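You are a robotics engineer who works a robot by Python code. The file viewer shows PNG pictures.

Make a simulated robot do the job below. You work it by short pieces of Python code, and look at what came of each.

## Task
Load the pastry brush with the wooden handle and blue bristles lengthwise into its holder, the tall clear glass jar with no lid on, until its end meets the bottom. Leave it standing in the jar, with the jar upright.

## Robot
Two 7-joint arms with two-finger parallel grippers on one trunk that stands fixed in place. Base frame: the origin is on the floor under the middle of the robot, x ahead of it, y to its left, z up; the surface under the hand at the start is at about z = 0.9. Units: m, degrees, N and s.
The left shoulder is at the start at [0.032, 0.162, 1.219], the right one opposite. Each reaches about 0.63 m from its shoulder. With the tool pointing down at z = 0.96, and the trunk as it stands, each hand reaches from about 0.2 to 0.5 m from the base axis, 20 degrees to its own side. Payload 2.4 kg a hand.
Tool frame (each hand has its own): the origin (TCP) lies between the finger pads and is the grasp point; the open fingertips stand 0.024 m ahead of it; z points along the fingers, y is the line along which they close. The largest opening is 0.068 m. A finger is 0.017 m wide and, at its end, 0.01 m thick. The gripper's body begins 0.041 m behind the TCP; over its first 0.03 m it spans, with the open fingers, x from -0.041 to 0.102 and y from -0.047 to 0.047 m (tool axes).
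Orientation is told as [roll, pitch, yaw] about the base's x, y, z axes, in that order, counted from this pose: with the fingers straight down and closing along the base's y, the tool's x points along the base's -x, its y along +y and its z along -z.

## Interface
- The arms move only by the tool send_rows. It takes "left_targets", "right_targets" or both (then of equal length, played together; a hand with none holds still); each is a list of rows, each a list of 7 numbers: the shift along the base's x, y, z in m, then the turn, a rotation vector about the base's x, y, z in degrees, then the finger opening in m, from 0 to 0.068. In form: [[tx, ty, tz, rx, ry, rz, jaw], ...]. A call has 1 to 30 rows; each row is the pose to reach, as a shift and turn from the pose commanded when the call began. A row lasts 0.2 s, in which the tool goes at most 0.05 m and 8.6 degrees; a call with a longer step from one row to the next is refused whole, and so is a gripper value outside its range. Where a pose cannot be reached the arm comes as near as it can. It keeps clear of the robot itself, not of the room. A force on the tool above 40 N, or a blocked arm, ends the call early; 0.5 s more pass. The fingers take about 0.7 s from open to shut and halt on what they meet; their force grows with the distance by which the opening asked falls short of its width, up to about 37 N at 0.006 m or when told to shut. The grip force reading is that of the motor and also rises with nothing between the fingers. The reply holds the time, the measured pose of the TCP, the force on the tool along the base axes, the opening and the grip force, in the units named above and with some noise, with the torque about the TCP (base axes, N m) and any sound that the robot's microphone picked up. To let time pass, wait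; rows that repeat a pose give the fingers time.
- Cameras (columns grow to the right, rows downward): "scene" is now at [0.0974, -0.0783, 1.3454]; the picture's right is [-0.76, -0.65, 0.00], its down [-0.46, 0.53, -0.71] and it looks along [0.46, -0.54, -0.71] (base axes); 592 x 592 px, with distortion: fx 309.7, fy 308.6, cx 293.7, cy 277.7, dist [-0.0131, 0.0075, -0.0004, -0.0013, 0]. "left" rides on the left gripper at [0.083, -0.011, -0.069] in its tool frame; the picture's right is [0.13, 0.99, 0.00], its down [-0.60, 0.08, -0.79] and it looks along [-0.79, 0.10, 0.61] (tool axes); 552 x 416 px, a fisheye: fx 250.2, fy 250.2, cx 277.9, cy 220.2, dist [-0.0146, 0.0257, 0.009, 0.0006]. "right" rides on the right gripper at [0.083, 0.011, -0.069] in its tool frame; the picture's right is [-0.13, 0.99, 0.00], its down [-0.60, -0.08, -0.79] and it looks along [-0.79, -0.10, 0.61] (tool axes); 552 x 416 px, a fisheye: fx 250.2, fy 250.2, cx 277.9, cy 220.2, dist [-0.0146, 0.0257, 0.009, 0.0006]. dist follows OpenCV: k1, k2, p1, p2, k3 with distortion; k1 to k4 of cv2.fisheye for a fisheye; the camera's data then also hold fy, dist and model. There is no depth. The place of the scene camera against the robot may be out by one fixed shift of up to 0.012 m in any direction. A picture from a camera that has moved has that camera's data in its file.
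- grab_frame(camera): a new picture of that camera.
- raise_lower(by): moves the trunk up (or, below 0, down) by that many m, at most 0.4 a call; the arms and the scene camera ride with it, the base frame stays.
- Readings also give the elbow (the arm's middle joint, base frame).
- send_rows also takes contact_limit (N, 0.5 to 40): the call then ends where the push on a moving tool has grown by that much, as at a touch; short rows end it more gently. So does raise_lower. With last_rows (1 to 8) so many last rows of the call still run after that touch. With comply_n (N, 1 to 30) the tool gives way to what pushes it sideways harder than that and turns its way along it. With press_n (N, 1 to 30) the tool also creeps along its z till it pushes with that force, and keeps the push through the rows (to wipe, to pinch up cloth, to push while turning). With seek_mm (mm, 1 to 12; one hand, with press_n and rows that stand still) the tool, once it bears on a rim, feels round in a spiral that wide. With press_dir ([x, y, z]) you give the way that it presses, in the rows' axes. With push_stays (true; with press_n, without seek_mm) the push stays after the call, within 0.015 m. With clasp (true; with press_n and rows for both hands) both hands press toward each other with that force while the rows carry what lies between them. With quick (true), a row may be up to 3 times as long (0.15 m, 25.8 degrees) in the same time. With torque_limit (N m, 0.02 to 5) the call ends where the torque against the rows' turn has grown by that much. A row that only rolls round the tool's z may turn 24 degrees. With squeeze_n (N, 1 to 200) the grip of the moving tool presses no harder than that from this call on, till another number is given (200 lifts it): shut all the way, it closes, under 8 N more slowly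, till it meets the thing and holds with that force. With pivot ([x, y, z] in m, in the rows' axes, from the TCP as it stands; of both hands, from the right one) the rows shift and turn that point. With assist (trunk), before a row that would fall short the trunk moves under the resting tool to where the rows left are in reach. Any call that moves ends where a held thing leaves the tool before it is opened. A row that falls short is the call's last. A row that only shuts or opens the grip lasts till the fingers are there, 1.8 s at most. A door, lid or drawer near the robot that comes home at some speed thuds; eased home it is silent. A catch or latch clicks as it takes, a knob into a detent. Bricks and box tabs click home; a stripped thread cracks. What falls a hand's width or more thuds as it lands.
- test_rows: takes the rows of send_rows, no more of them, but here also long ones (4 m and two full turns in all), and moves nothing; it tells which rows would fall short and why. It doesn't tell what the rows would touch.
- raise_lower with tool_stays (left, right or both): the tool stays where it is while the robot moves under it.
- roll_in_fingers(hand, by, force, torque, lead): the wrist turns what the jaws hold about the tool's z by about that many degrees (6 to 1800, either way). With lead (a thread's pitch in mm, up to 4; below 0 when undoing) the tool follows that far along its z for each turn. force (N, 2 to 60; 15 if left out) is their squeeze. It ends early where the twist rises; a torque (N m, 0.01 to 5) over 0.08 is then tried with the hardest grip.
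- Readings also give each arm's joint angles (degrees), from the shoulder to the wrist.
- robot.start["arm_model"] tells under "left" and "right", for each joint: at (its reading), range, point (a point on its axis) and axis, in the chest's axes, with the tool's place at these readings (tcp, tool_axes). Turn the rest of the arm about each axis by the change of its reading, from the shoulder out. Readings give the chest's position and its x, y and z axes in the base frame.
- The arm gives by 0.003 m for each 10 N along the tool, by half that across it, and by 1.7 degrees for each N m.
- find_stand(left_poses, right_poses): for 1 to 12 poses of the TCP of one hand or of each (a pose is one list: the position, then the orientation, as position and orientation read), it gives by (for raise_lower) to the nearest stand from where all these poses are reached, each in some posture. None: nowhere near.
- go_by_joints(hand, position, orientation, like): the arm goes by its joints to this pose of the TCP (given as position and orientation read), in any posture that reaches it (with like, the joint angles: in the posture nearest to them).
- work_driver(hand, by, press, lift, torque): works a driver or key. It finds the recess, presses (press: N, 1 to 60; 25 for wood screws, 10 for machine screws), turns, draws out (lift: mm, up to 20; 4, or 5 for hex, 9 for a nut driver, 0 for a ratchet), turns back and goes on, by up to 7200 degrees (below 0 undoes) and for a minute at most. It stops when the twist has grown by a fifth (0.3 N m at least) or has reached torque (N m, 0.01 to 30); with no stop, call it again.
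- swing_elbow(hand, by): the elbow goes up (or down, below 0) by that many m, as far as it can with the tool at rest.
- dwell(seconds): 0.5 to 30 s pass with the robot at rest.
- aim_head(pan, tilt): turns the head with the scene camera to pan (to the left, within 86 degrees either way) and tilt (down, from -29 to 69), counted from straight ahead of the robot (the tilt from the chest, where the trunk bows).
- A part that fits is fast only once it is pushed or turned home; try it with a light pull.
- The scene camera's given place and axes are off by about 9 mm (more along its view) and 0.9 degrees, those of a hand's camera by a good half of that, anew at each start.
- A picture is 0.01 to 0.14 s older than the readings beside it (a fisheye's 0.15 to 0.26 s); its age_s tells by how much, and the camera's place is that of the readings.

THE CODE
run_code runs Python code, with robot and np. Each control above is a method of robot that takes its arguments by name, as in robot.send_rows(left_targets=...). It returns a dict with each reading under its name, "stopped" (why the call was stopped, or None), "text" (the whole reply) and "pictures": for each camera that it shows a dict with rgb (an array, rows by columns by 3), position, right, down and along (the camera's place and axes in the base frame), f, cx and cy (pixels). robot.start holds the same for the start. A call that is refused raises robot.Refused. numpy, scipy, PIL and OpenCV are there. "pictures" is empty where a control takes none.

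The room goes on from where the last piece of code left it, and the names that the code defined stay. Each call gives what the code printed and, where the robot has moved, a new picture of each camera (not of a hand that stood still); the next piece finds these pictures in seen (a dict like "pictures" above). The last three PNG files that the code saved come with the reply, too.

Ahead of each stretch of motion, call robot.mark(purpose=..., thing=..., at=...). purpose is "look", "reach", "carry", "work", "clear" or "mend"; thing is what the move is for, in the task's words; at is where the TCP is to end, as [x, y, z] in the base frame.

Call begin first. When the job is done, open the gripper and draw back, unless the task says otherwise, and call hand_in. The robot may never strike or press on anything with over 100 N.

Request:
begin()

```text
The code runs in /workdir/runs/start0.
clock: 0.0
left_position: [0.3273, -0.0359, 1.2198]
left_orientation: [0.1, 0.1, 0.1]
left_ft_force: [-0.8, -0.3, -0.1]
left_torque: [-0.02, -0.02, -0.02]
left_opening: 0.0679
left_grip_force: 0.0
left_joint angles: [107.4, 4.6, -67.5, 79.7, 101.1, -115.3, 80.6]
left_elbow: [0.2619, 0.156, 1.2891]
right_position: [0.2886, -0.326, 1.1571]
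right_orientation: [-0.1, 0.1, 0.1]
right_ft_force: [0.1, -0.3, 0.5]
right_torque: [-0.03, 0.0, 0.0]
right_opening: 0.068
right_grip_force: 0.0
right_joint angles: [89.8, 79.9, -60.6, 106.7, 97.3, -115.2, 28.2]
right_elbow: [0.0986, -0.3939, 1.2292]
trunk travel left (down, up): [-0.432, 0.417]
chest position: [0.0178, -0.0012, 1.2182]
chest axes: [[0.9985, 0.0003, -0.0548], [-0.0002, 1.0, 0.0024], [0.0548, -0.0023, 0.9985]]
head pan, tilt: [-49.3, 44.7]
at 0 s; pictures: scene, right, left
```

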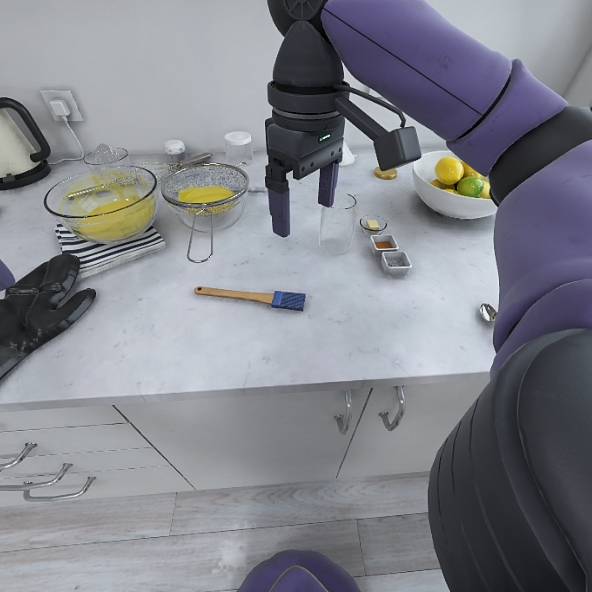

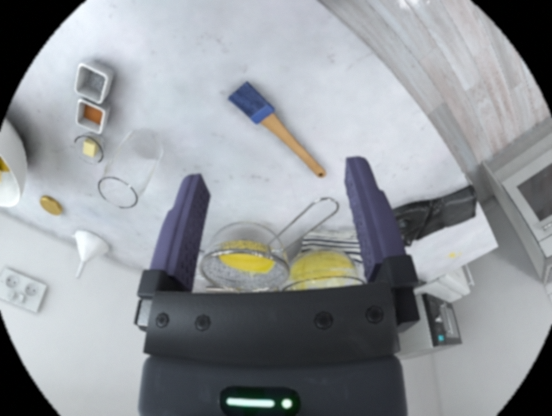

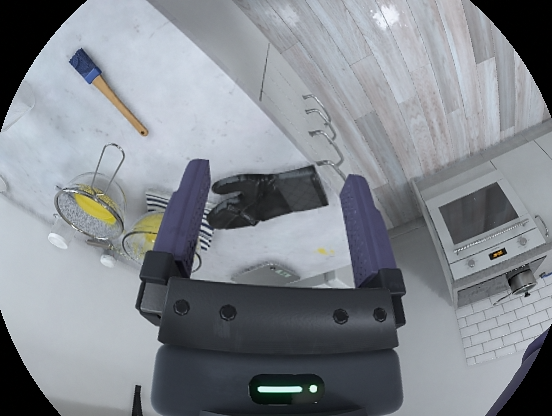

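```python
import cv2, json
from PIL import Image
S=robot.start
print(S.keys())
for k,p in S['pictures'].items():
    print(k,{a:b for a,b in p.items() if a!='rgb'})
print(json.dumps(S['arm_model'],default=lambda o:np.asarray(o).tolist()))
def crop(p,box,s,name):
    im=Image.fromarray(np.asarray(p['rgb']).astype(np.uint8)).crop(box)
    im=im.resize((im.width*s,im.height*s),Image.BICUBIC); im.save(name)
P=S['pictures']
crop(P['scene'],(180,160,430,330),5,'a.png')
crop(P['right'],(60,50,350,230),4,'b.png')
crop(P['left'],(0,30,180,180),6,'c.png')
```

```text
dict_keys(['stopped', 'text', 'clock', 'left_position', 'left_orientation', 'left_ft_force', 'left_torque', 'left_opening', 'left_grip_force', 'left_joint angles', 'left_elbow', 'right_position', 'right_orientation', 'right_ft_force', 'right_torque', 'right_opening', 'right_grip_force', 'right_joint angles', 'right_elbow', 'trunk travel left (down, up)', 'chest position', 'chest axes', 'head pan, tilt', 'pictures', 'arm_model'])
scene {'position': array([ 0.0974, -0.0783,  1.3454]), 'right': array([-0.7581, -0.6521,  0.0017]), 'down': array([-0.4615,  0.5347, -0.7079]), 'along': array([ 0.4607, -0.5375, -0.7063]), 'f': 309.7, 'cx': 293.7, 'cy': 277.7, 'fy': 308.6, 'dist': array([-0.0131,  0.0075, -0.0004, -0.0013,  0.    ]), 'model': 'radial', 'age_s': 0.052}
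right {'position': array([ 0.206 , -0.3147,  1.2264]), 'right': array([1.277e-01, 9.918e-01, 4.000e-04]), 'down': array([ 0.6067, -0.0784,  0.791 ]), 'along': array([ 0.7846, -0.1007, -0.6117]), 'f': 250.2, 'cx': 277.9, 'cy': 220.2, 'fy': 250.2, 'dist': array([-0.0146,  0.0257,  0.009 ,  0.0006]), 'model': 'fisheye', 'age_s': 0.194}
left {'position': array([ 0.2438, -0.0485,  1.2899]), 'right': array([-0.1313,  0.9913,  0.0018]), 'down': array([0.6047, 0.0786, 0.7925]), 'along': array([ 0.7855,  0.1051, -0.6098]), 'f': 250.2, 'cx': 277.9, 'cy': 220.2, 'fy': 250.2, 'dist': array([-0.0146,  0.0257,  0.009 ,  0.0006]), 'model': 'fisheye', 'age_s': 0.173}
{"left": {"at": [107.43, 4.59, -67.46, 79.73, 101.09, -115.27, 80.55], "range": [[-66.0, 170.0], [-23.0, 147.0], [-147.0, 147.0], [2.0, 144.0], [-164.0, 164.0], [-115.0, 115.0], [-172.0, 172.0]], "point": [[0.0148, 0.104, -0.0001], [0.0148, 0.1651, -0.0003], [0.083, 0.1709, 0.0215], [0.2408, 0.1603, 0.0823], [0.2743, 0.1037, 0.1192], [0.2929, -0.03, 0.1849], [0.2961, -0.0302, 0.13]], "axis": [[-0.0001, -1.0, 0.0024], [-0.3036, 0.0023, 0.9528], [-0.9497, -0.0806, -0.3025], [0.3096, -0.3841, -0.8698], [-0.1239, 0.8907, -0.4375], [-0.9847, -0.1648, -0.0566], [-0.0579, 0.003, 0.9983]], "slides": [false, false, false, false, false, false, false], "tcp": [0.3025, -0.0305, 0.0192], "tool_axes": [[-0.9983, -0.0007, -0.0579], [-0.0005, 1.0, -0.0031], [0.0579, -0.003, -0.9983]]}, "right": {"at": [89.77, 79.94, -60.6, 106.66, 97.3, -115.25, 28.15], "range": [[-66.0, 170.0], [-23.0, 147.0], [-147.0, 147.0], [2.0, 144.0], [-164.0, 164.0], [-115.0, 115.0], [-172.0, 172.0]], "point": [[0.0148, -0.0982, 0.0004], [0.0148, -0.1594, 0.0005], [0.0273, -0.23, 0.0007], [0.079, -0.3909, 0.0139], [0.1444, -0.3841, 0.0509], [0.2602, -0.3197, 0.1213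], [0.2634, -0.3199, 0.0664]], "axis": [[-0.0001, -1.0, 0.0024], [0.0003, -0.0024, -1.0], [0.1745, -0.9847, 0.0024], [-0.4836, -0.0836, 0.8713], [0.7717, 0.4291, 0.4695], [0.4712, -0.8815, 0.0311], [0.0573, -0.0046, -0.9983]], "slides": [false, false, false, false, false, false, false], "tcp": [0.2697, -0.3205, -0.0444], "tool_axes": [[-0.9984, -0.0005, -0.0573], [-0.0002, 1.0, -0.0046], [0.0573, -0.0046, -0.9983]]}}
at 0 s; pictures: a.png, b.png, c.png
```

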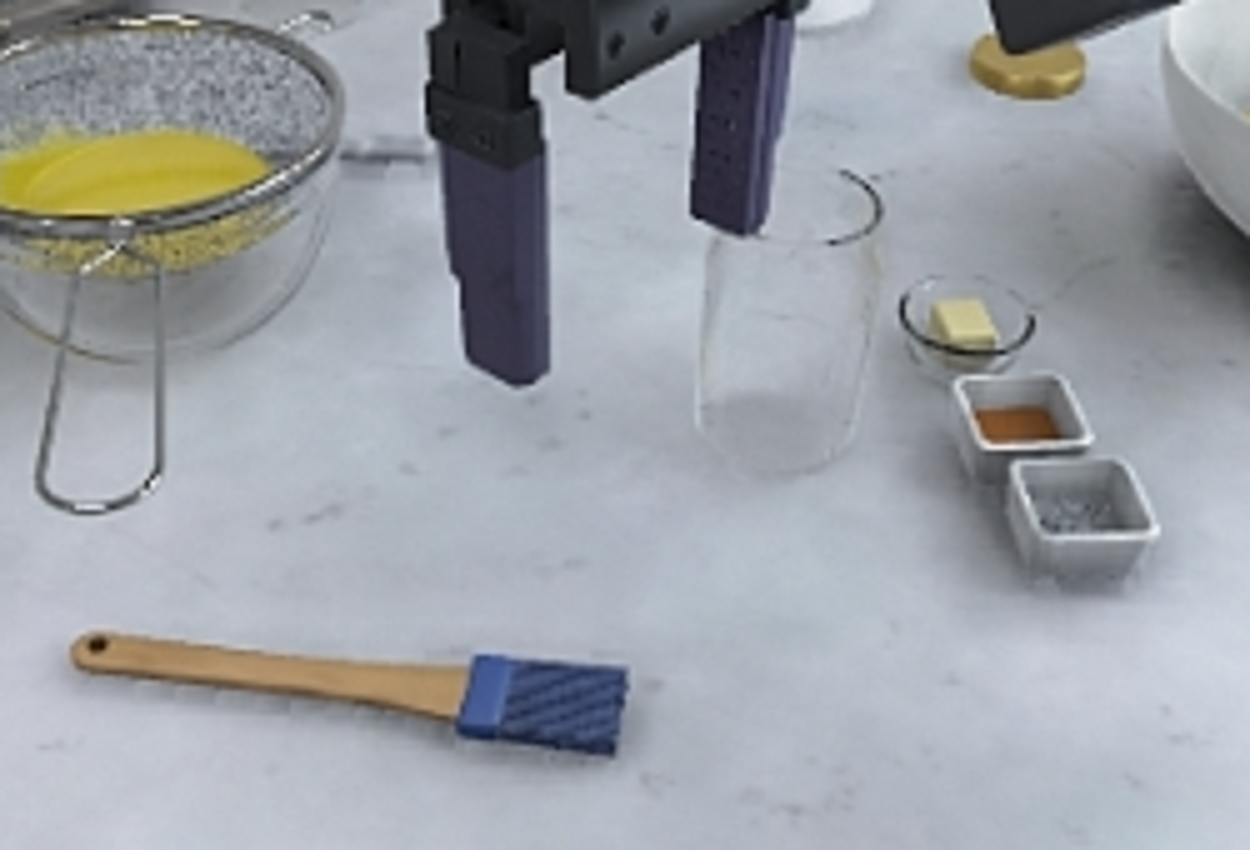

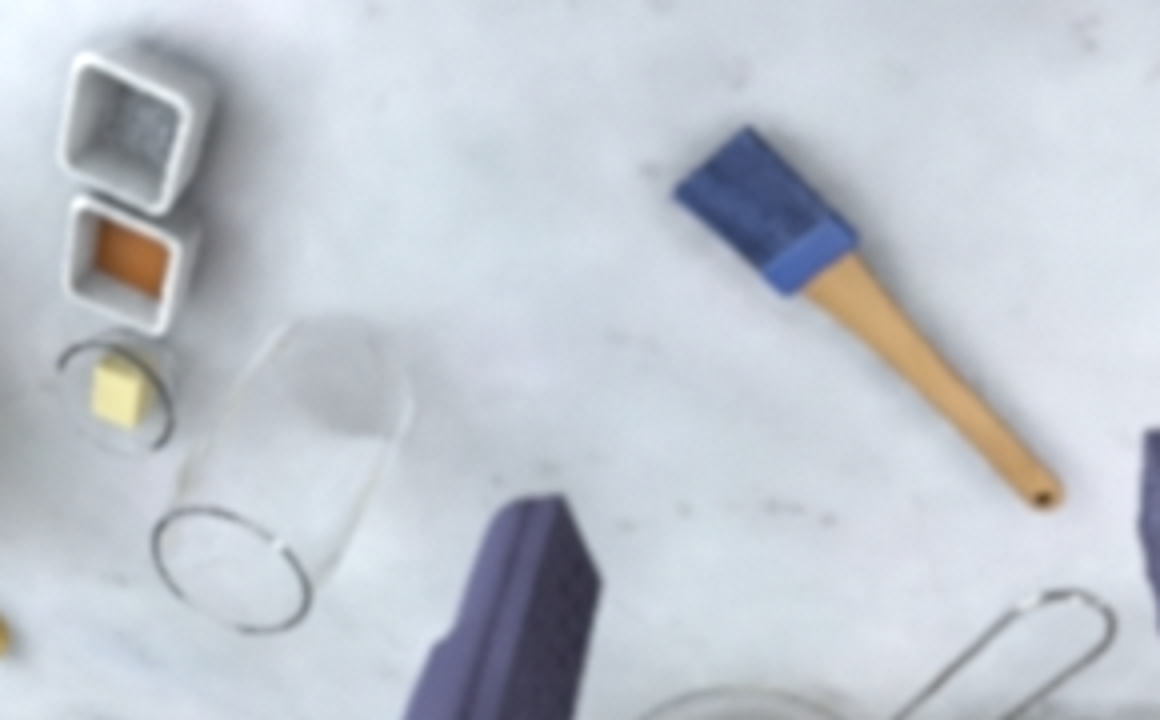

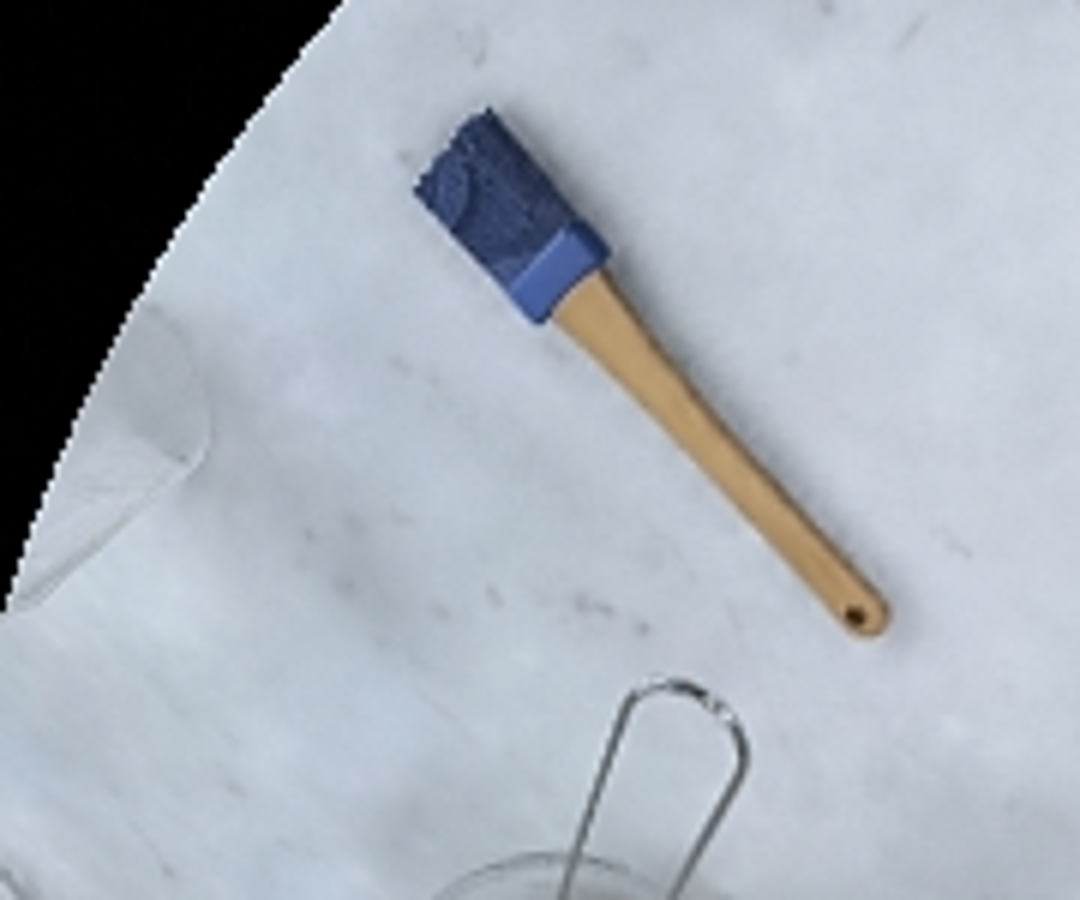

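```python
from scipy.spatial.transform import Rotation as Rot
from scipy.optimize import least_squares
def KD(p): return np.array([[p['f'],0,p['cx']],[0,p['fy'],p['cy']],[0,0,1.]]), np.array(p['dist'],float)
def RC(p): return np.array([p['right'],p['down'],p['along']],float).T
def ray(p,uv):
    K,D=KD(p); x=np.array(uv,float).reshape(-1,1,2)
    if p['model']=='fisheye':
        q=(np.array(uv,float)-[p['cx'],p['cy']])/[p['f'],p['fy']]; td=np.linalg.norm(q); t=td
        for i in range(30): t=t-(t*(1+D[0]*t**2+D[1]*t**4+D[2]*t**6+D[3]*t**8)-td)/(1+3*D[0]*t**2+5*D[1]*t**4+7*D[2]*t**6+9*D[3]*t**8)
        d=np.r_[q/max(td,1e-9)*np.sin(t),np.cos(t)]
    else:
        n=cv2.undistortPoints(x,K,D).ravel(); d=np.r_[n,1]
    d=RC(p)@d
    return np.array(p['position'],float), d/np.linalg.norm(d)
def proj(p,X):
    K,D=KD(p); Xc=(np.atleast_2d(X)-p['position'])@RC(p)
    if p['model']=='fisheye':
        r=np.hypot(Xc[:,0],Xc[:,1]); t=np.arctan2(r,Xc[:,2]); td=t*(1+D[0]*t**2+D[1]*t**4+D[2]*t**6+D[3]*t**8)
        return np.c_[p['cx']+p['f']*td*Xc[:,0]/r,p['cy']+p['fy']*td*Xc[:,1]/r]
    return cv2.projectPoints(Xc.reshape(-1,1,3),np.zeros(3),np.zeros(3),K,D)[0].reshape(-1,2)
def onz(p,uv,z):
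    o,d=ray(p,uv); return o+d*(z-o[2])/d[2]
def tri(obs):
    A=np.zeros((3,3));b=np.zeros(3);rs=[ray(p,uv) for p,uv in obs]
    for o,d in rs:
        M=np.eye(3)-np.outer(d,d);A+=M;b+=M@o
    X=np.linalg.solve(A,b)
    return X,[round(float(np.linalg.norm(np.cross(X-o,d))),4) for o,d in rs]
def un(box,s): return lambda x,y:(box[0]+(x+.5)/s-.5,box[1]+(y+.5)/s-.5)
a=un((180,160),5);b=un((60,50),4);c=un((0,30),6)
np.set_printoptions(precision=4,suppress=True)
pts={'hole':[a(97,644),b(1043,497),c(855,616)],
'tip far':[a(628,668),b(674,192),c(414,187)],
'tip near':[a(615,745),b(748,127),c(487,110)],
'ferr far':[a(474,656),b(787,297),c(537,324)],
'ferr near':[a(459,725),b(856,238),c(596,252)],
'mark':[a(273,524),b(828,520),c(642,628)],
'mark2':[a(407,468),b(685,509),c(493,596)],
}
for k,v in pts.items():
    ob=list(zip([P['scene'],P['right'],P['left']],v))
    print(k,tri(ob),tri(ob[1:]),tri(ob[:2]))
print('rim',tri([(P['scene'],a(800,205)),(P['right'],b(232,570))]))
print('bottom',tri([(P['scene'],a(778,430)),(P['right'],b(345,378))]))
print('butter',tri([(P['scene'],a(963,315)),(P['right'],b(115,393))]))
```

```text
hole (array([ 0.5027, -0.2759,  0.9023]), [0.0058, 0.0025, 0.0035]) (array([ 0.4998, -0.2781,  0.9032]), [0.0001, 0.0001]) (array([ 0.5147, -0.2764,  0.8904]), [0.0025, 0.0025])
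tip far (array([ 0.3413, -0.4005,  0.9009]), [0.0022, 0.0017, 0.001]) (array([ 0.3406, -0.4016,  0.9006]), [0.0008, 0.0008]) (array([ 0.3432, -0.402 ,  0.8966]), [0.0017, 0.0017])
tip near (array([ 0.3238, -0.3714,  0.8946]), [0.0021, 0.0016, 0.0008]) (array([ 0.3231, -0.3723,  0.8943]), [0.0007, 0.0007]) (array([ 0.3251, -0.3722,  0.8913]), [0.0017, 0.0017])
ferr far (array([ 0.3912, -0.3688,  0.8998]), [0.0039, 0.0019, 0.0022]) (array([ 0.3897, -0.3702,  0.9008]), [0.0003, 0.0003]) (array([ 0.398, -0.372,  0.889]), [0.0017, 0.0017])
ferr near (array([ 0.3708, -0.3399,  0.8994]), [0.0045, 0.0023, 0.0025]) (array([ 0.3691, -0.3417,  0.9002]), [0.0004, 0.0004]) (array([ 0.377 , -0.3421,  0.8888]), [0.0024, 0.0024])
mark (array([ 0.5132, -0.3728,  0.8921]), [0.0046, 0.002, 0.0029]) (array([ 0.5113, -0.3744,  0.8921]), [0.0008, 0.0008]) (array([ 0.5257, -0.377 ,  0.8803]), [0.0018, 0.0018])
mark2 (array([ 0.4962, -0.4362,  0.8925]), [0.0037, 0.0018, 0.0024]) (array([ 0.495 , -0.4376,  0.8919]), [0.001, 0.001]) (array([ 0.5075, -0.4424,  0.8813]), [0.0015, 0.0015])
rim (array([ 0.3979, -0.577 ,  1.0016]), [0.0005, 0.0005])
bottom (array([ 0.3949, -0.5734,  0.8855]), [0.0013, 0.0013])
butter (array([ 0.3527, -0.663 ,  0.9219]), [0.0013, 0.0013])
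at 0 s; pictures: none, as the robot has not moved
```

```python
def grab(cam,n=6):
    L=[]
    for i in range(n):
        r=robot.grab_frame(camera=cam); p=r['pictures'][cam]; L.append(p)
    q=dict(L[-1]); q['rgb']=np.mean([l['rgb'] for l in L],0)
    for k in ['position','right','down','along']: q[k]=np.mean([l[k] for l in L],0)
    return q
P0={k:grab(k,4) for k in ['scene','right','left']}
def crop2(p,box,s,name,lo=None,hi=None,curves=(),dots=()):
    x=np.asarray(p['rgb'],float)
    if lo is not None: x=np.clip((x-lo)/(hi-lo)*255,0,255)
    im=Image.fromarray(x.astype(np.uint8)).crop(box); im=np.array(im.resize((im.width*s,im.height*s),Image.BICUBIC))
    for C in curves:
        uv=(proj(p,C)-box[:2]+.5)*s-.5
        for q in uv: cv2.circle(im,(int(round(q[0])),int(round(q[1]))),1,(255,0,0),-1)
    for C in dots:
        uv=(proj(p,C)-box[:2]+.5)*s-.5
        for q in uv: cv2.circle(im,(int(round(q[0])),int(round(q[1]))),4,(0,255,0),-1)
    Image.fromarray(im).save(name)
crop2(P0['scene'],(300,180,380,265),12,'a.png',110,230)
crop2(P0['right'],(85,118,180,218),10,'b.png',130,245)
crop2(P0['scene'],(185,270,315,325),10,'c.png')
```

```text
at 0 s; pictures: a.png, b.png, c.png
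```

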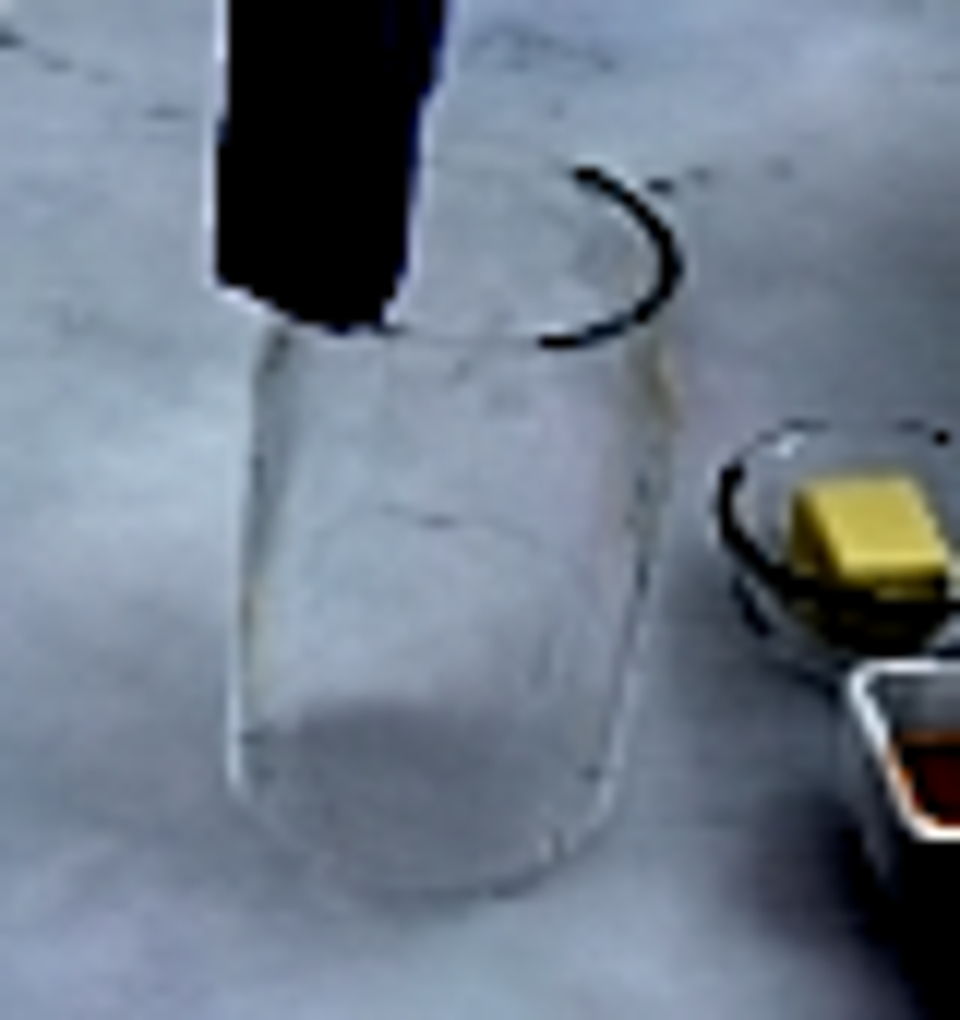

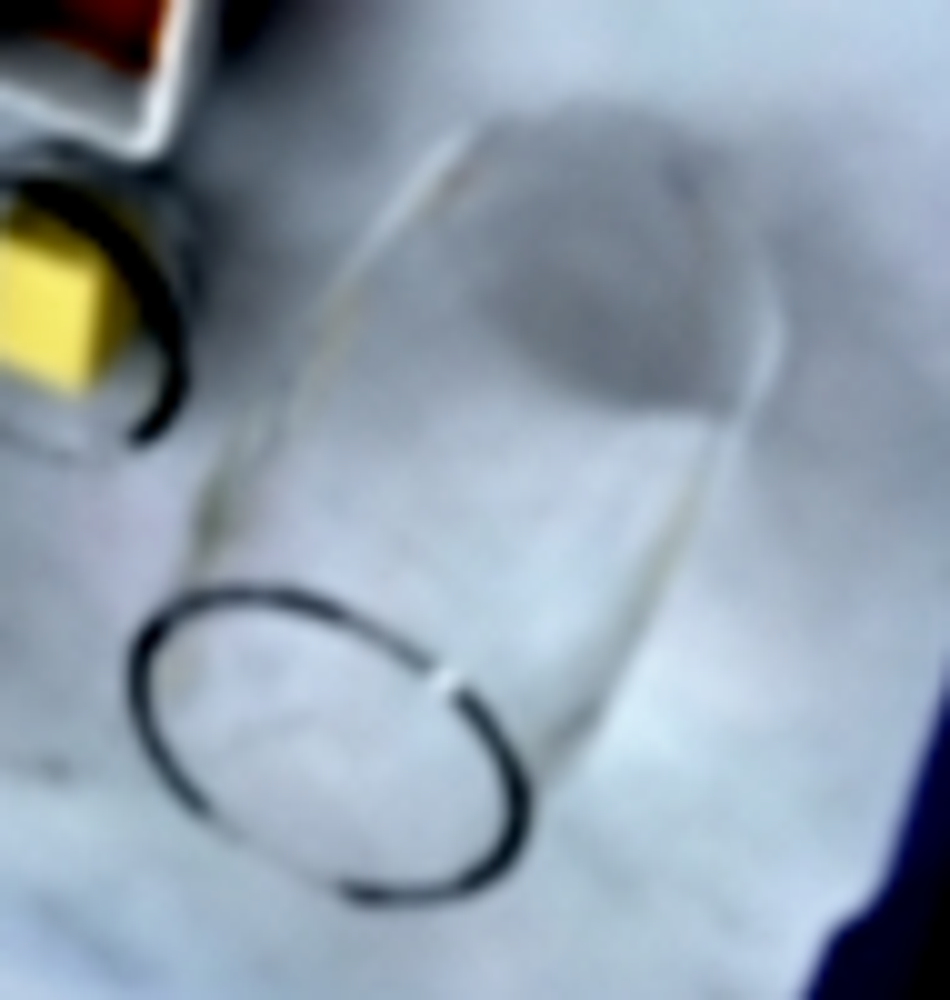

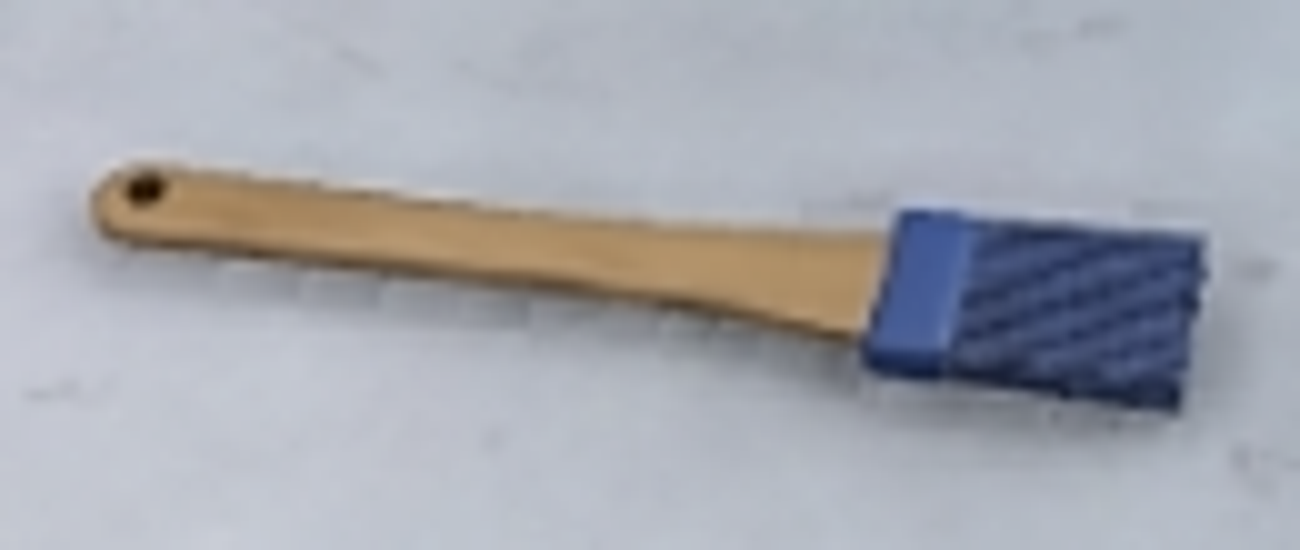

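```python
a=un((300,180),12);b=un((85,118),10)
rimS=[a(*q) for q in [(580,175),(630,202),(660,237),(670,270),(650,308),(610,333),(550,343),(400,332)]]
rimR=[b(*q) for q in [(205,810),(160,750),(138,680),(160,622),(240,595),(330,613),(400,650),(480,718),(520,800),(500,865),(430,897),(350,892)]]
def fitrim(obs,x0=[.396,-.575,1.0,.03]):
    def f(x): return [np.linalg.norm(onz(p,uv,x[2])[:2]-x[:2])-x[3] for p,U in obs for uv in U]
    r=least_squares(f,x0); return r.x,np.abs(r.fun).max()
print(fitrim([(P0['scene'],rimS),(P0['right'],rimR)]))
def circ(c,r,z,n=60):
    t=np.linspace(0,2*np.pi,n,endpoint=False); return np.c_[c[0]+r*np.cos(t),c[1]+r*np.sin(t),np.full(n,z)]
for z in [0.995,1.0,1.005,1.01]:
    X=np.array([onz(P0['right'],uv,z) for uv in rimR]); r=least_squares(lambda x:np.linalg.norm(X[:,:2]-x[:2],axis=1)-x[2],[.4,-.57,.03]); print(z,r.x)
for q in [(480,122),(600,100),(700,160),(785,330)]: print(onz(P0['right'],b(*q),0.892))
for q in [(232,780),(300,860),(430,900),(550,862),(610,800)]: print(onz(P0['scene'],a(*q),0.892))
R0=np.diag([-1.,1,-1])
def Rrpy(o): return Rot.from_euler('xyz',o,degrees=True).as_matrix()@R0
def rpy(R): return Rot.from_matrix(R@R0).as_euler('xyz',degrees=True)
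def Rz(d): return Rot.from_euler('z',d,degrees=True).as_matrix()
def Rins(az,dn):
    h=np.array([np.cos(np.radians(az)),np.sin(np.radians(az)),0]);d=np.radians(dn)
    z=h*np.cos(d)-np.array([0,0,1])*np.sin(d); x=h*np.sin(d)+np.array([0,0,1])*np.cos(d)
    return np.c_[x,np.cross(z,x),z]
p0=np.array(S['right_position']);Rs=Rrpy(S['right_orientation'])
def row(p,R,j,pb=None,Rb=None):
    return list(map(float,np.r_[p-pb,Rot.from_matrix(R@Rb.T).as_rotvec(degrees=True),j]))
Rg=Rrpy([0,-5,33]); pg=np.array([.373,-.36,.919])
print(Rg)
for az in [-30,-50,-70,-90,-110]:
    rows=[row(pg+[0,0,.08],Rg,.06,p0,Rs),row(pg,Rg,.06,p0,Rs),row(pg+[0,0,.08],Rg,.06,p0,Rs),row(np.array([.39,-.56,1.19]),Rins(az,5),.06,p0,Rs),row(np.array([.39,-.56,1.12]),Rins(az,10),.06,p0,Rs),row(np.array([.40,-.59,1.04]),Rins(az,30),.06,p0,Rs)]
    print(az,robot.test_rows(right_targets=rows)['text'])
```

```text
(array([ 0.3994, -0.5794,  1.0013,  0.0325]), np.float64(0.0009385044166695805))
0.995 [ 0.4047 -0.587   0.0335]
1.0 [ 0.4004 -0.5811  0.0328]
1.005 [ 0.3962 -0.5752  0.0321]
1.01 [ 0.3919 -0.5693  0.0314]
[ 0.3585 -0.5793  0.892 ]
[ 0.3608 -0.5547  0.892 ]
[ 0.3767 -0.542   0.892 ]
[ 0.4136 -0.542   0.892 ]
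[ 0.4202 -0.5446  0.892 ]
[ 0.3958 -0.5338  0.892 ]
[ 0.3705 -0.5404  0.892 ]
[ 0.3597 -0.5643  0.892 ]
[ 0.3614 -0.5874  0.892 ]
[[-0.8355 -0.5446  0.0731]
 [-0.5426  0.8387  0.0475]
 [-0.0872  0.     -0.9962]]
-30 every row is in reach
-50 every row is in reach
-70 every row is in reach
-90 right hand would fall short: row 6 (row 6: the arm is stretched; short by 0.016 m and 4.0 degrees; the last pose is in reach with the trunk moved by -0.05 m; with assist the robot looks for a place from which the rows are in reach)
-110 right hand would fall short: row 4, 5, 6 (row 4: the arm is stretched; short by 0.1 m and 34.0 degrees; no clear posture reaches the last pose from here; with assist the robot looks for a place from which the rows are in reach)
at 0 s; pictures: scene
```

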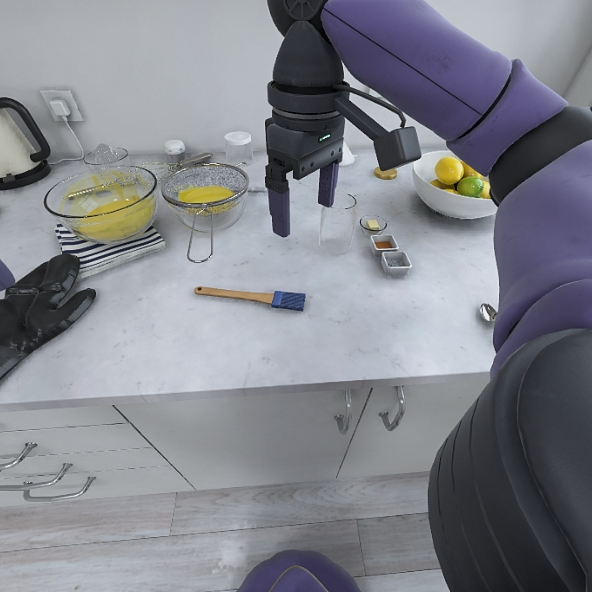

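```python
cmd={'p':p0.copy(),'R':Rs.copy(),'j':0.068}
def ease(t): return t*t*(3-2*t)
def slerp(A,B,s): return Rot.from_rotvec(Rot.from_matrix(B@A.T).as_rotvec()*s).as_matrix()@A
def line(p,R,j,n):
    return [(cmd['p']+(p-cmd['p'])*ease(i/n),slerp(cmd['R'],R,ease(i/n)),j) for i in range(1,n+1)]
def mk(poses): return [row(p,R,j,cmd['p'],cmd['R']) for p,R,j in poses]
def go(poses,**k):
    global last
    r=robot.send_rows(right_targets=mk(poses),**k); last=r
    if r['stopped']: cmd.update(p=np.array(r['right_position']),R=Rrpy(r['right_orientation']),j=poses[-1][2])
    else: cmd.update(p=poses[-1][0].copy(),R=poses[-1][1].copy(),j=poses[-1][2])
    print('\n'.join(l for l in r['text'].split('\n') if not l.startswith('left_'))); return r
Rg=Rrpy([0,-10,33]); F=np.array([.3735,-.360,.897])
pg=F-Rg[:,2]*0.020
pre=pg-Rg[:,2]*0.055
robot.mark(purpose='reach',thing='pastry brush',at=pg.tolist())
r=go(line(pre,Rg,0.068,10)); print(pre)
```

```text
clock: 3.3
right_position: [0.3636, -0.3657, 0.9729]
right_orientation: [0.3, -9.9, 33.1]
right_ft_force: [-0.3, -0.3, -1.1]
right_torque: [0.0, 0.02, -0.01]
right_opening: 0.068
right_grip_force: 0.0
right_joint angles: [63.5, 73.4, -71.0, 82.4, 87.6, -70.7, -26.0]
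right_elbow: [0.1172, -0.3823, 1.1799]
right joints allow a turn about the tool's z of: [190.0, -140.0]
trunk travel left (down, up): [-0.432, 0.417]
chest position: [0.0179, -0.0014, 1.2182]
chest axes: [[0.9985, 0.0001, -0.055], [0.0, 1.0, 0.0025], [0.055, -0.0025, 0.9985]]
head pan, tilt: [-49.3, 44.7]
[ 0.3626 -0.3671  0.9709]
at 3 s; pictures: scene, right
```

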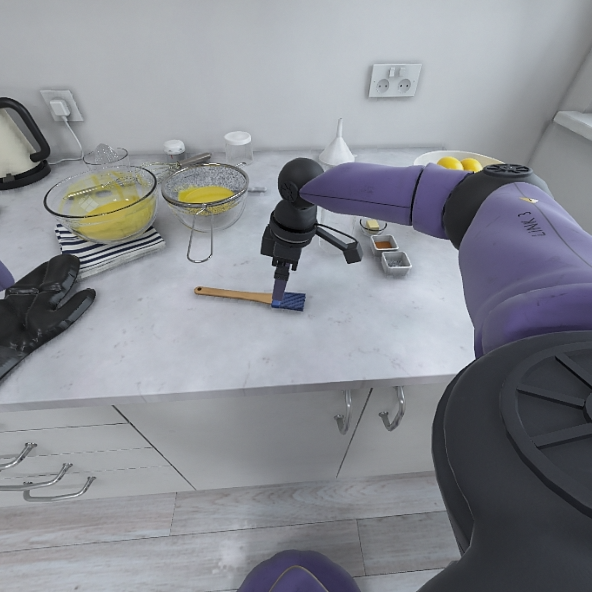

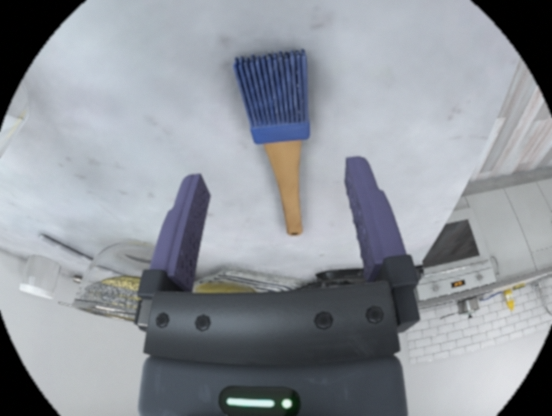

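```python
P1={k:grab(k,4) for k in ['scene','right','left']}; r1=last
def fingers(p,R,j):
    L=[]
    for s in (-1,1):
        for x in (-.0085,.0085):
            for y in (0,.01): L.append(p+R@np.array([x,s*(j/2+y),.024]))
    return np.array(L)
p1=np.array(r1['right_position']);R1=Rrpy(r1['right_orientation'])
crop2(P1['right'],(160,35,400,250),5,'a.png',dots=[fingers(p1,R1,.068)])
crop2(P0['right'],(215,70,340,190),9,'b.png')
crop2(P1['scene'],(240,240,330,325),11,'c.png',dots=[fingers(p1,R1,.068)])
```

```text
at 3 s; pictures: a.png, b.png, c.png
```

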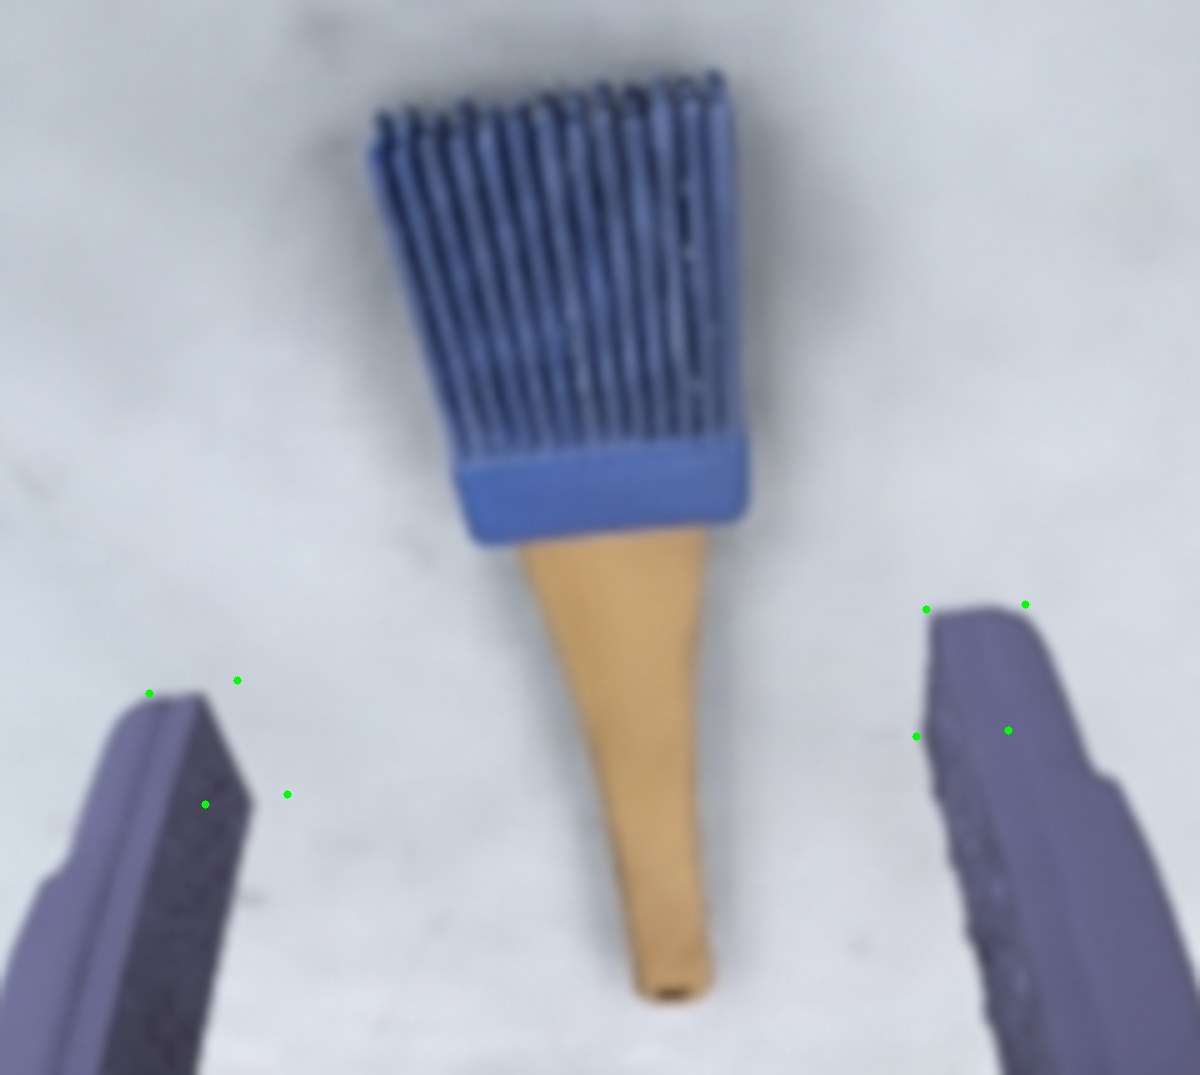

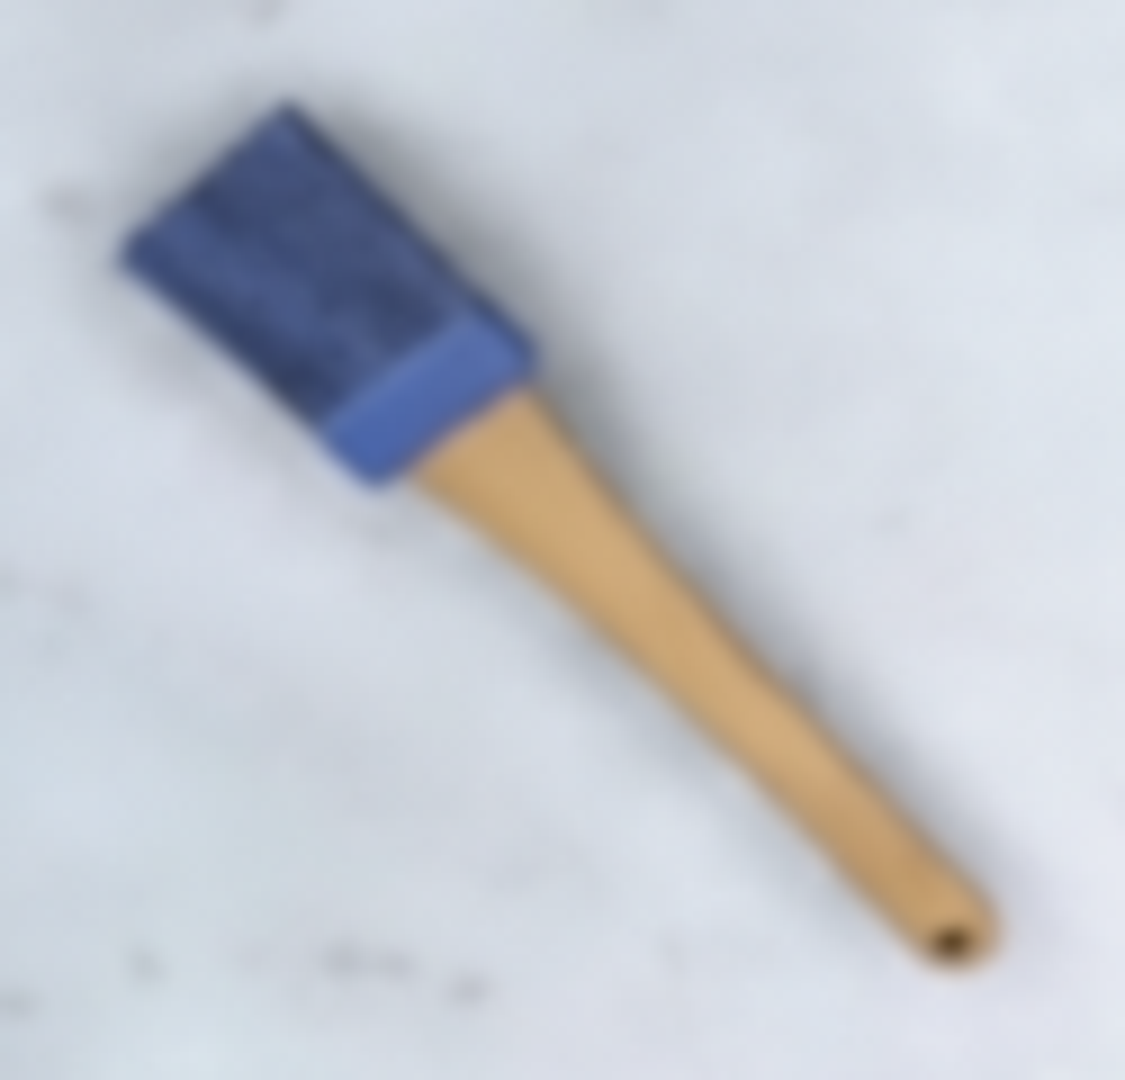

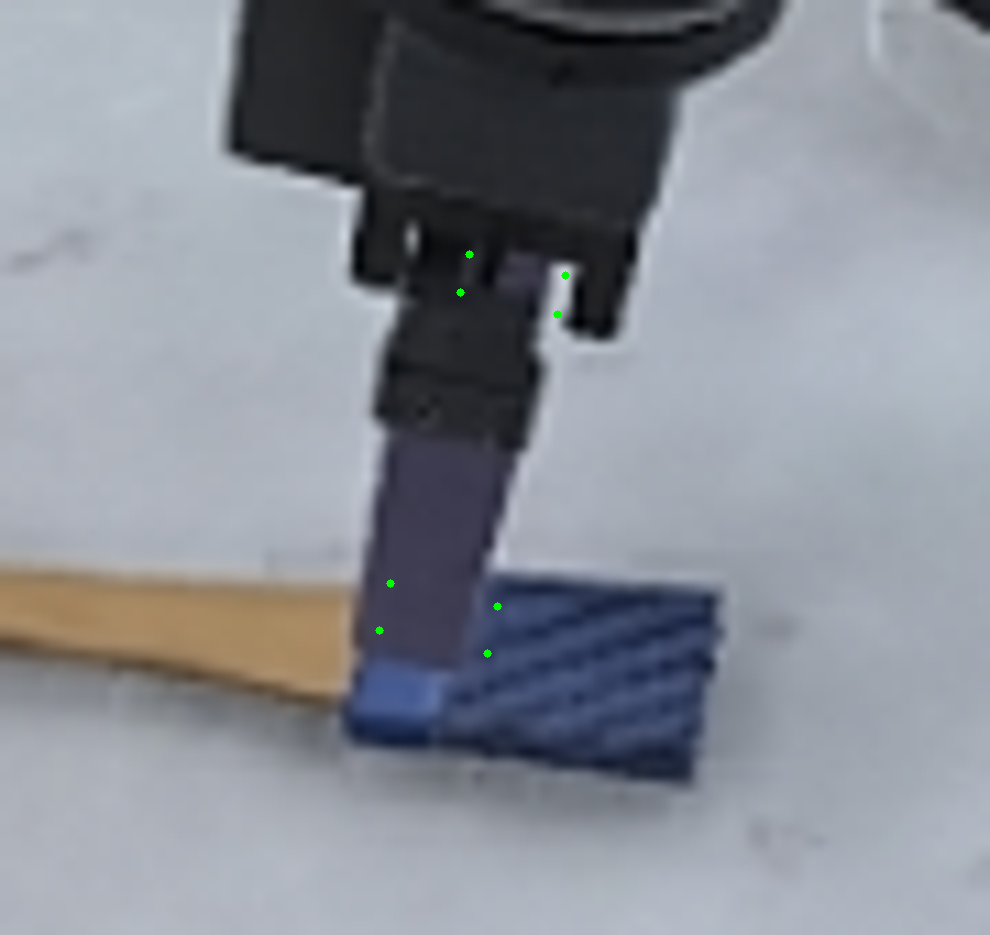

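```python
a1=un((160,35),5); b0=un((215,70),9); s0=un((185,270),10); l0=un((0,30),6); s1=un((240,240),11); sa=un((180,160),5); rb=un((60,50),4)
def corr(p,x):
    q=dict(p); R=RC(p); q['position']=p['position']+R@x[:3]; R2=R@Rot.from_rotvec(x[3:6]).as_matrix()
    q['right'],q['down'],q['along']=R2.T; return q
OBS={
'hole':[('s',P0['scene'],s0(146,189)),('r',P0['right'],b0(953,943)),('r',P1['right'],a1(673,993)),('l',P['left'],l0(855,616))],
'f_mid_h':[('s',P0['scene'],s0(882,278)),('r',P0['right'],b0(455,430)),('r',P1['right'],a1(612,532)),('l',P['left'],l0(567,290))],
'f_mid_b':[('s',P0['scene'],s0(958,283)),('r',P0['right'],b0(393,373)),('r',P1['right'],a1(601,448)),('l',P['left'],l0(537,260))],
'm1':[('s',P0['scene'],s0(1255,266)),('r',P0['right'],b0(68,204)),('r',P1['right'],a1(325,155)),('l',P['left'],l0(405,156))],
'm2':[('s',P['scene'],sa(273,524)),('r',P0['right'],b0(468,989)),('l',P['left'],l0(642,628)),('r',P1['right'],a1(252,898))],
'm3':[('s',P['scene'],sa(407,468)),('r',P0['right'],b0(146,966)),('l',P['left'],l0(493,596))],
}
names=list(OBS)
# finger corners (tool frame), seen by the right camera and the scene camera
def FO(w):
    return [('r',P1['right'],a1(203,692),p1+R1@[.0085,-w,.024]),('r',P1['right'],a1(253,802),p1+R1@[-.0085,-w,.024]),
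    ('r',P1['right'],a1(930,614),p1+R1@[.0085,w,.024]),('r',P1['right'],a1(924,738),p1+R1@[-.0085,w,.024]),
    ('s',P1['scene'],s1(408,661),p1+R1@[0,w+.01,.024]),
    ('s',P['scene'],sa(692,215),p0+Rs@[-.0085,-w,.024]),('s',P['scene'],sa(742,234),p0+Rs@[.0085,-w,.024])]
X0=np.array([tri([(p,uv) for _,p,uv in OBS[n]])[0] for n in names])
ci={'s':0,'r':6,'l':12}
def res(x):
    out=[]; C=lambda c,p:corr(p,x[ci[c]:ci[c]+6])
    X=x[23:].reshape(-1,3)
    for n,Xi in zip(names,X):
        for c,p,uv in OBS[n]: out+=list((proj(C(c,p),Xi)[0]-uv)/0.8)
    for c,p,uv,Xi in FO(x[18]): out+=list((proj(C(c,p),Xi)[0]-uv)/1.2)
    for c,p,U in [('s',P0['scene'],rimS),('r',P0['right'],rimR)]:
        for uv in U: out.append((np.linalg.norm(onz(C(c,p),uv,x[21])[:2]-x[19:21])-x[22])/.002)
    for c,sp,sr in [('s',.006,.009),('r',.003,.005),('l',.003,.005)]:
        out+=list(x[ci[c]:ci[c]+3]/sp)+list(x[ci[c]+3:ci[c]+6]/sr)
    out.append((x[18]-.0345)/.0007)
    out+=[(X[3,2]-X[4,2])/.0005,(X[3,2]-X[5,2])/.0005]
    return np.array(out)
sol=least_squares(res,np.r_[np.zeros(18),.034,.399,-.579,1.001,.0325,X0.ravel()],x_scale=.003,loss='soft_l1')
xs=sol.x; sd=np.sqrt(np.diag(np.linalg.inv(sol.jac.T@sol.jac)))
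print(xs[:18].reshape(3,6),xs[18:23],sd[18:23]); print(np.round(sol.fun,1))
for n,Xi,X00,s in zip(names,xs[23:].reshape(-1,3),X0,sd[23:].reshape(-1,3)): print(n,Xi,X00,s)
XX=xs[23:].reshape(-1,3); d=XX[0]-XX[2]; print(np.degrees(np.arctan2(d[1],d[0])),np.linalg.norm(d))
pc=corr(P1['right'],xs[6:12])
for q in [(462,505),(750,480),(372,152),(728,100)]: print(onz(pc,a1(*q),XX[1,2]-.002))
```

```text
[[ 0.0046  0.0018  0.0139  0.0068 -0.0031 -0.0018]
 [ 0.0008 -0.0015 -0.0006 -0.0066  0.0059  0.0064]
 [-0.0003  0.0006 -0.0005 -0.0013 -0.0012 -0.0011]] [ 0.0361  0.3887 -0.5617  1.0127  0.0308] [0.0007 0.0093 0.0128 0.0103 0.0016]
[  0.1  -0.3  -0.2   0.1   0.3  -0.2   0.2   0.2   0.1  -0.2   0.2   0.2
  -0.1   0.    0.1  -0.5   0.2   0.4   0.3  -0.1  -0.4   0.4   0.   -1.7
  -1.4  -1.4   0.5   3.4   0.2 -18.2   0.2   1.7   0.3   0.2   0.1   0.2
  -0.4   0.2   0.2   0.1   0.1   0.3   0.1   0.   -0.3   0.2  -0.    0.
   0.4   0.3  -0.2  -0.1  -0.8   0.1  -0.2   0.6   0.1  -0.    1.1   0.8
   0.   -0.   -0.1   0.2   0.4   0.6  -0.2  -0.2  -0.2  -0.5  -0.2   0.2
   0.1  -0.2  -0.4  -0.1   0.1   0.1   0.1   0.3   0.8   0.3   2.3   0.8
  -0.3  -0.2   0.3  -0.5  -0.2  -1.3   1.2   1.3  -0.1   0.2  -0.2  -0.3
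  -0.2  -0.2   2.3   0.1   0. ]
hole [ 0.4968 -0.2753  0.9107] [ 0.5007 -0.2751  0.9062] [0.0019 0.0016 0.0015]
f_mid_h [ 0.3776 -0.3509  0.9087] [ 0.38   -0.3518  0.9046] [0.0014 0.0009 0.0017]
f_mid_b [ 0.3656 -0.3586  0.9085] [ 0.3684 -0.3599  0.9043] [0.0014 0.0009 0.0018]
m1 [ 0.3349 -0.4041  0.9012] [ 0.3343 -0.4038  0.9005] [0.0021 0.0009 0.0018]
m2 [ 0.5063 -0.3695  0.9012] [ 0.5103 -0.3708  0.8968] [0.0025 0.0012 0.0018]
m3 [ 0.49   -0.4312  0.9012] [ 0.4964 -0.4364  0.8922] [0.0024 0.0018 0.0019]
32.39921923474115 0.15548366427176333
[ 0.3825 -0.3698  0.9067]
[ 0.3634 -0.3382  0.9067]
[ 0.3384 -0.3972  0.9067]
[ 0.3185 -0.3676  0.9067]
at 3 s; pictures: none, as the robot has not moved
```

```python
OBS['m1'][2]=('r',P1['right'],a1(323,25))
sol=least_squares(res,xs,x_scale=.003,loss='soft_l1')
xs=sol.x; sd=np.sqrt(np.diag(np.linalg.inv(sol.jac.T@sol.jac)))
print(xs[:18].reshape(3,6),xs[18:23],sd[18:23]); print(np.round(sol.fun,1))
for n,Xi,s in zip(names,xs[23:].reshape(-1,3),sd[23:].reshape(-1,3)): print(n,Xi,s)
XX=xs[23:].reshape(-1,3); d=XX[0]-XX[2]; print(np.degrees(np.arctan2(d[1],d[0])),np.linalg.norm(d))
pc=corr(P1['right'],xs[6:12])
for q in [(462,505),(750,480),(372,152),(728,100)]: print(onz(pc,a1(*q),XX[1,2]-.002))
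crop2(corr(P1['left'],xs[12:18]),(0,30,180,180),6,'c.png',dots=[fingers(p1,R1,.07)])
```

```text
[[ 0.0036  0.0007  0.0176  0.0051  0.0005 -0.0048]
 [ 0.0014 -0.0015  0.0034 -0.0016  0.0013  0.0041]
 [-0.0008  0.0002 -0.0014  0.0004 -0.002  -0.0009]] [ 0.0351  0.3851 -0.5564  1.0159  0.0301] [0.0006 0.0089 0.0125 0.01   0.0015]
[ 0.1 -0.3  0.   0.2  0.2 -0.2  0.1  0.1  0.  -0.6  0.3  0.4  0.2 -0.4
 -0.1  0.3 -0.  -0.2  0.5  0.2 -0.1 -0.  -0.2 -0.6  0.6  0.  -0.7 -0.
  0.2  0.3  0.  -0.   0.1  0.3  0.6  0.2 -0.   0.  -0.3 -0.2  0.1  0.3
  0.   0.1 -0.   0.2 -0.2 -0.3  0.5  0.6  0.  -0.4 -0.6  0.6 -0.7  0.4
 -0.2 -0.   0.9  0.9  0.1  0.1 -0.   0.3  0.5  0.6 -0.1 -0.  -0.2 -0.5
 -0.3 -0.  -0.1 -0.3 -0.5 -0.1  0.2  0.1  0.1  0.2  0.6  0.1  2.9  0.6
  0.1 -0.5  0.5 -0.5  1.1 -0.3  0.3  0.8 -0.3  0.1 -0.5  0.1 -0.4 -0.2
  0.8 -0.1 -0. ]
hole [ 0.4956 -0.2771  0.9096] [0.0018 0.0013 0.0015]
f_mid_h [ 0.3766 -0.3517  0.9102] [0.0013 0.0009 0.0016]
f_mid_b [ 0.3648 -0.3592  0.9102] [0.0013 0.0008 0.0016]
m1 [ 0.3307 -0.4052  0.9007] [0.0012 0.0008 0.0017]
m2 [ 0.5044 -0.37    0.9008] [0.0022 0.0011 0.0017]
m3 [ 0.4884 -0.432   0.9007] [0.0022 0.0016 0.0018]
32.11271971037841 0.15441402942583904
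[ 0.3817 -0.3699  0.9082]
[ 0.3632 -0.3394  0.9082]
[ 0.3391 -0.3964  0.9082]
[ 0.3198 -0.3676  0.9082]
at 3 s; pictures: c.png
```

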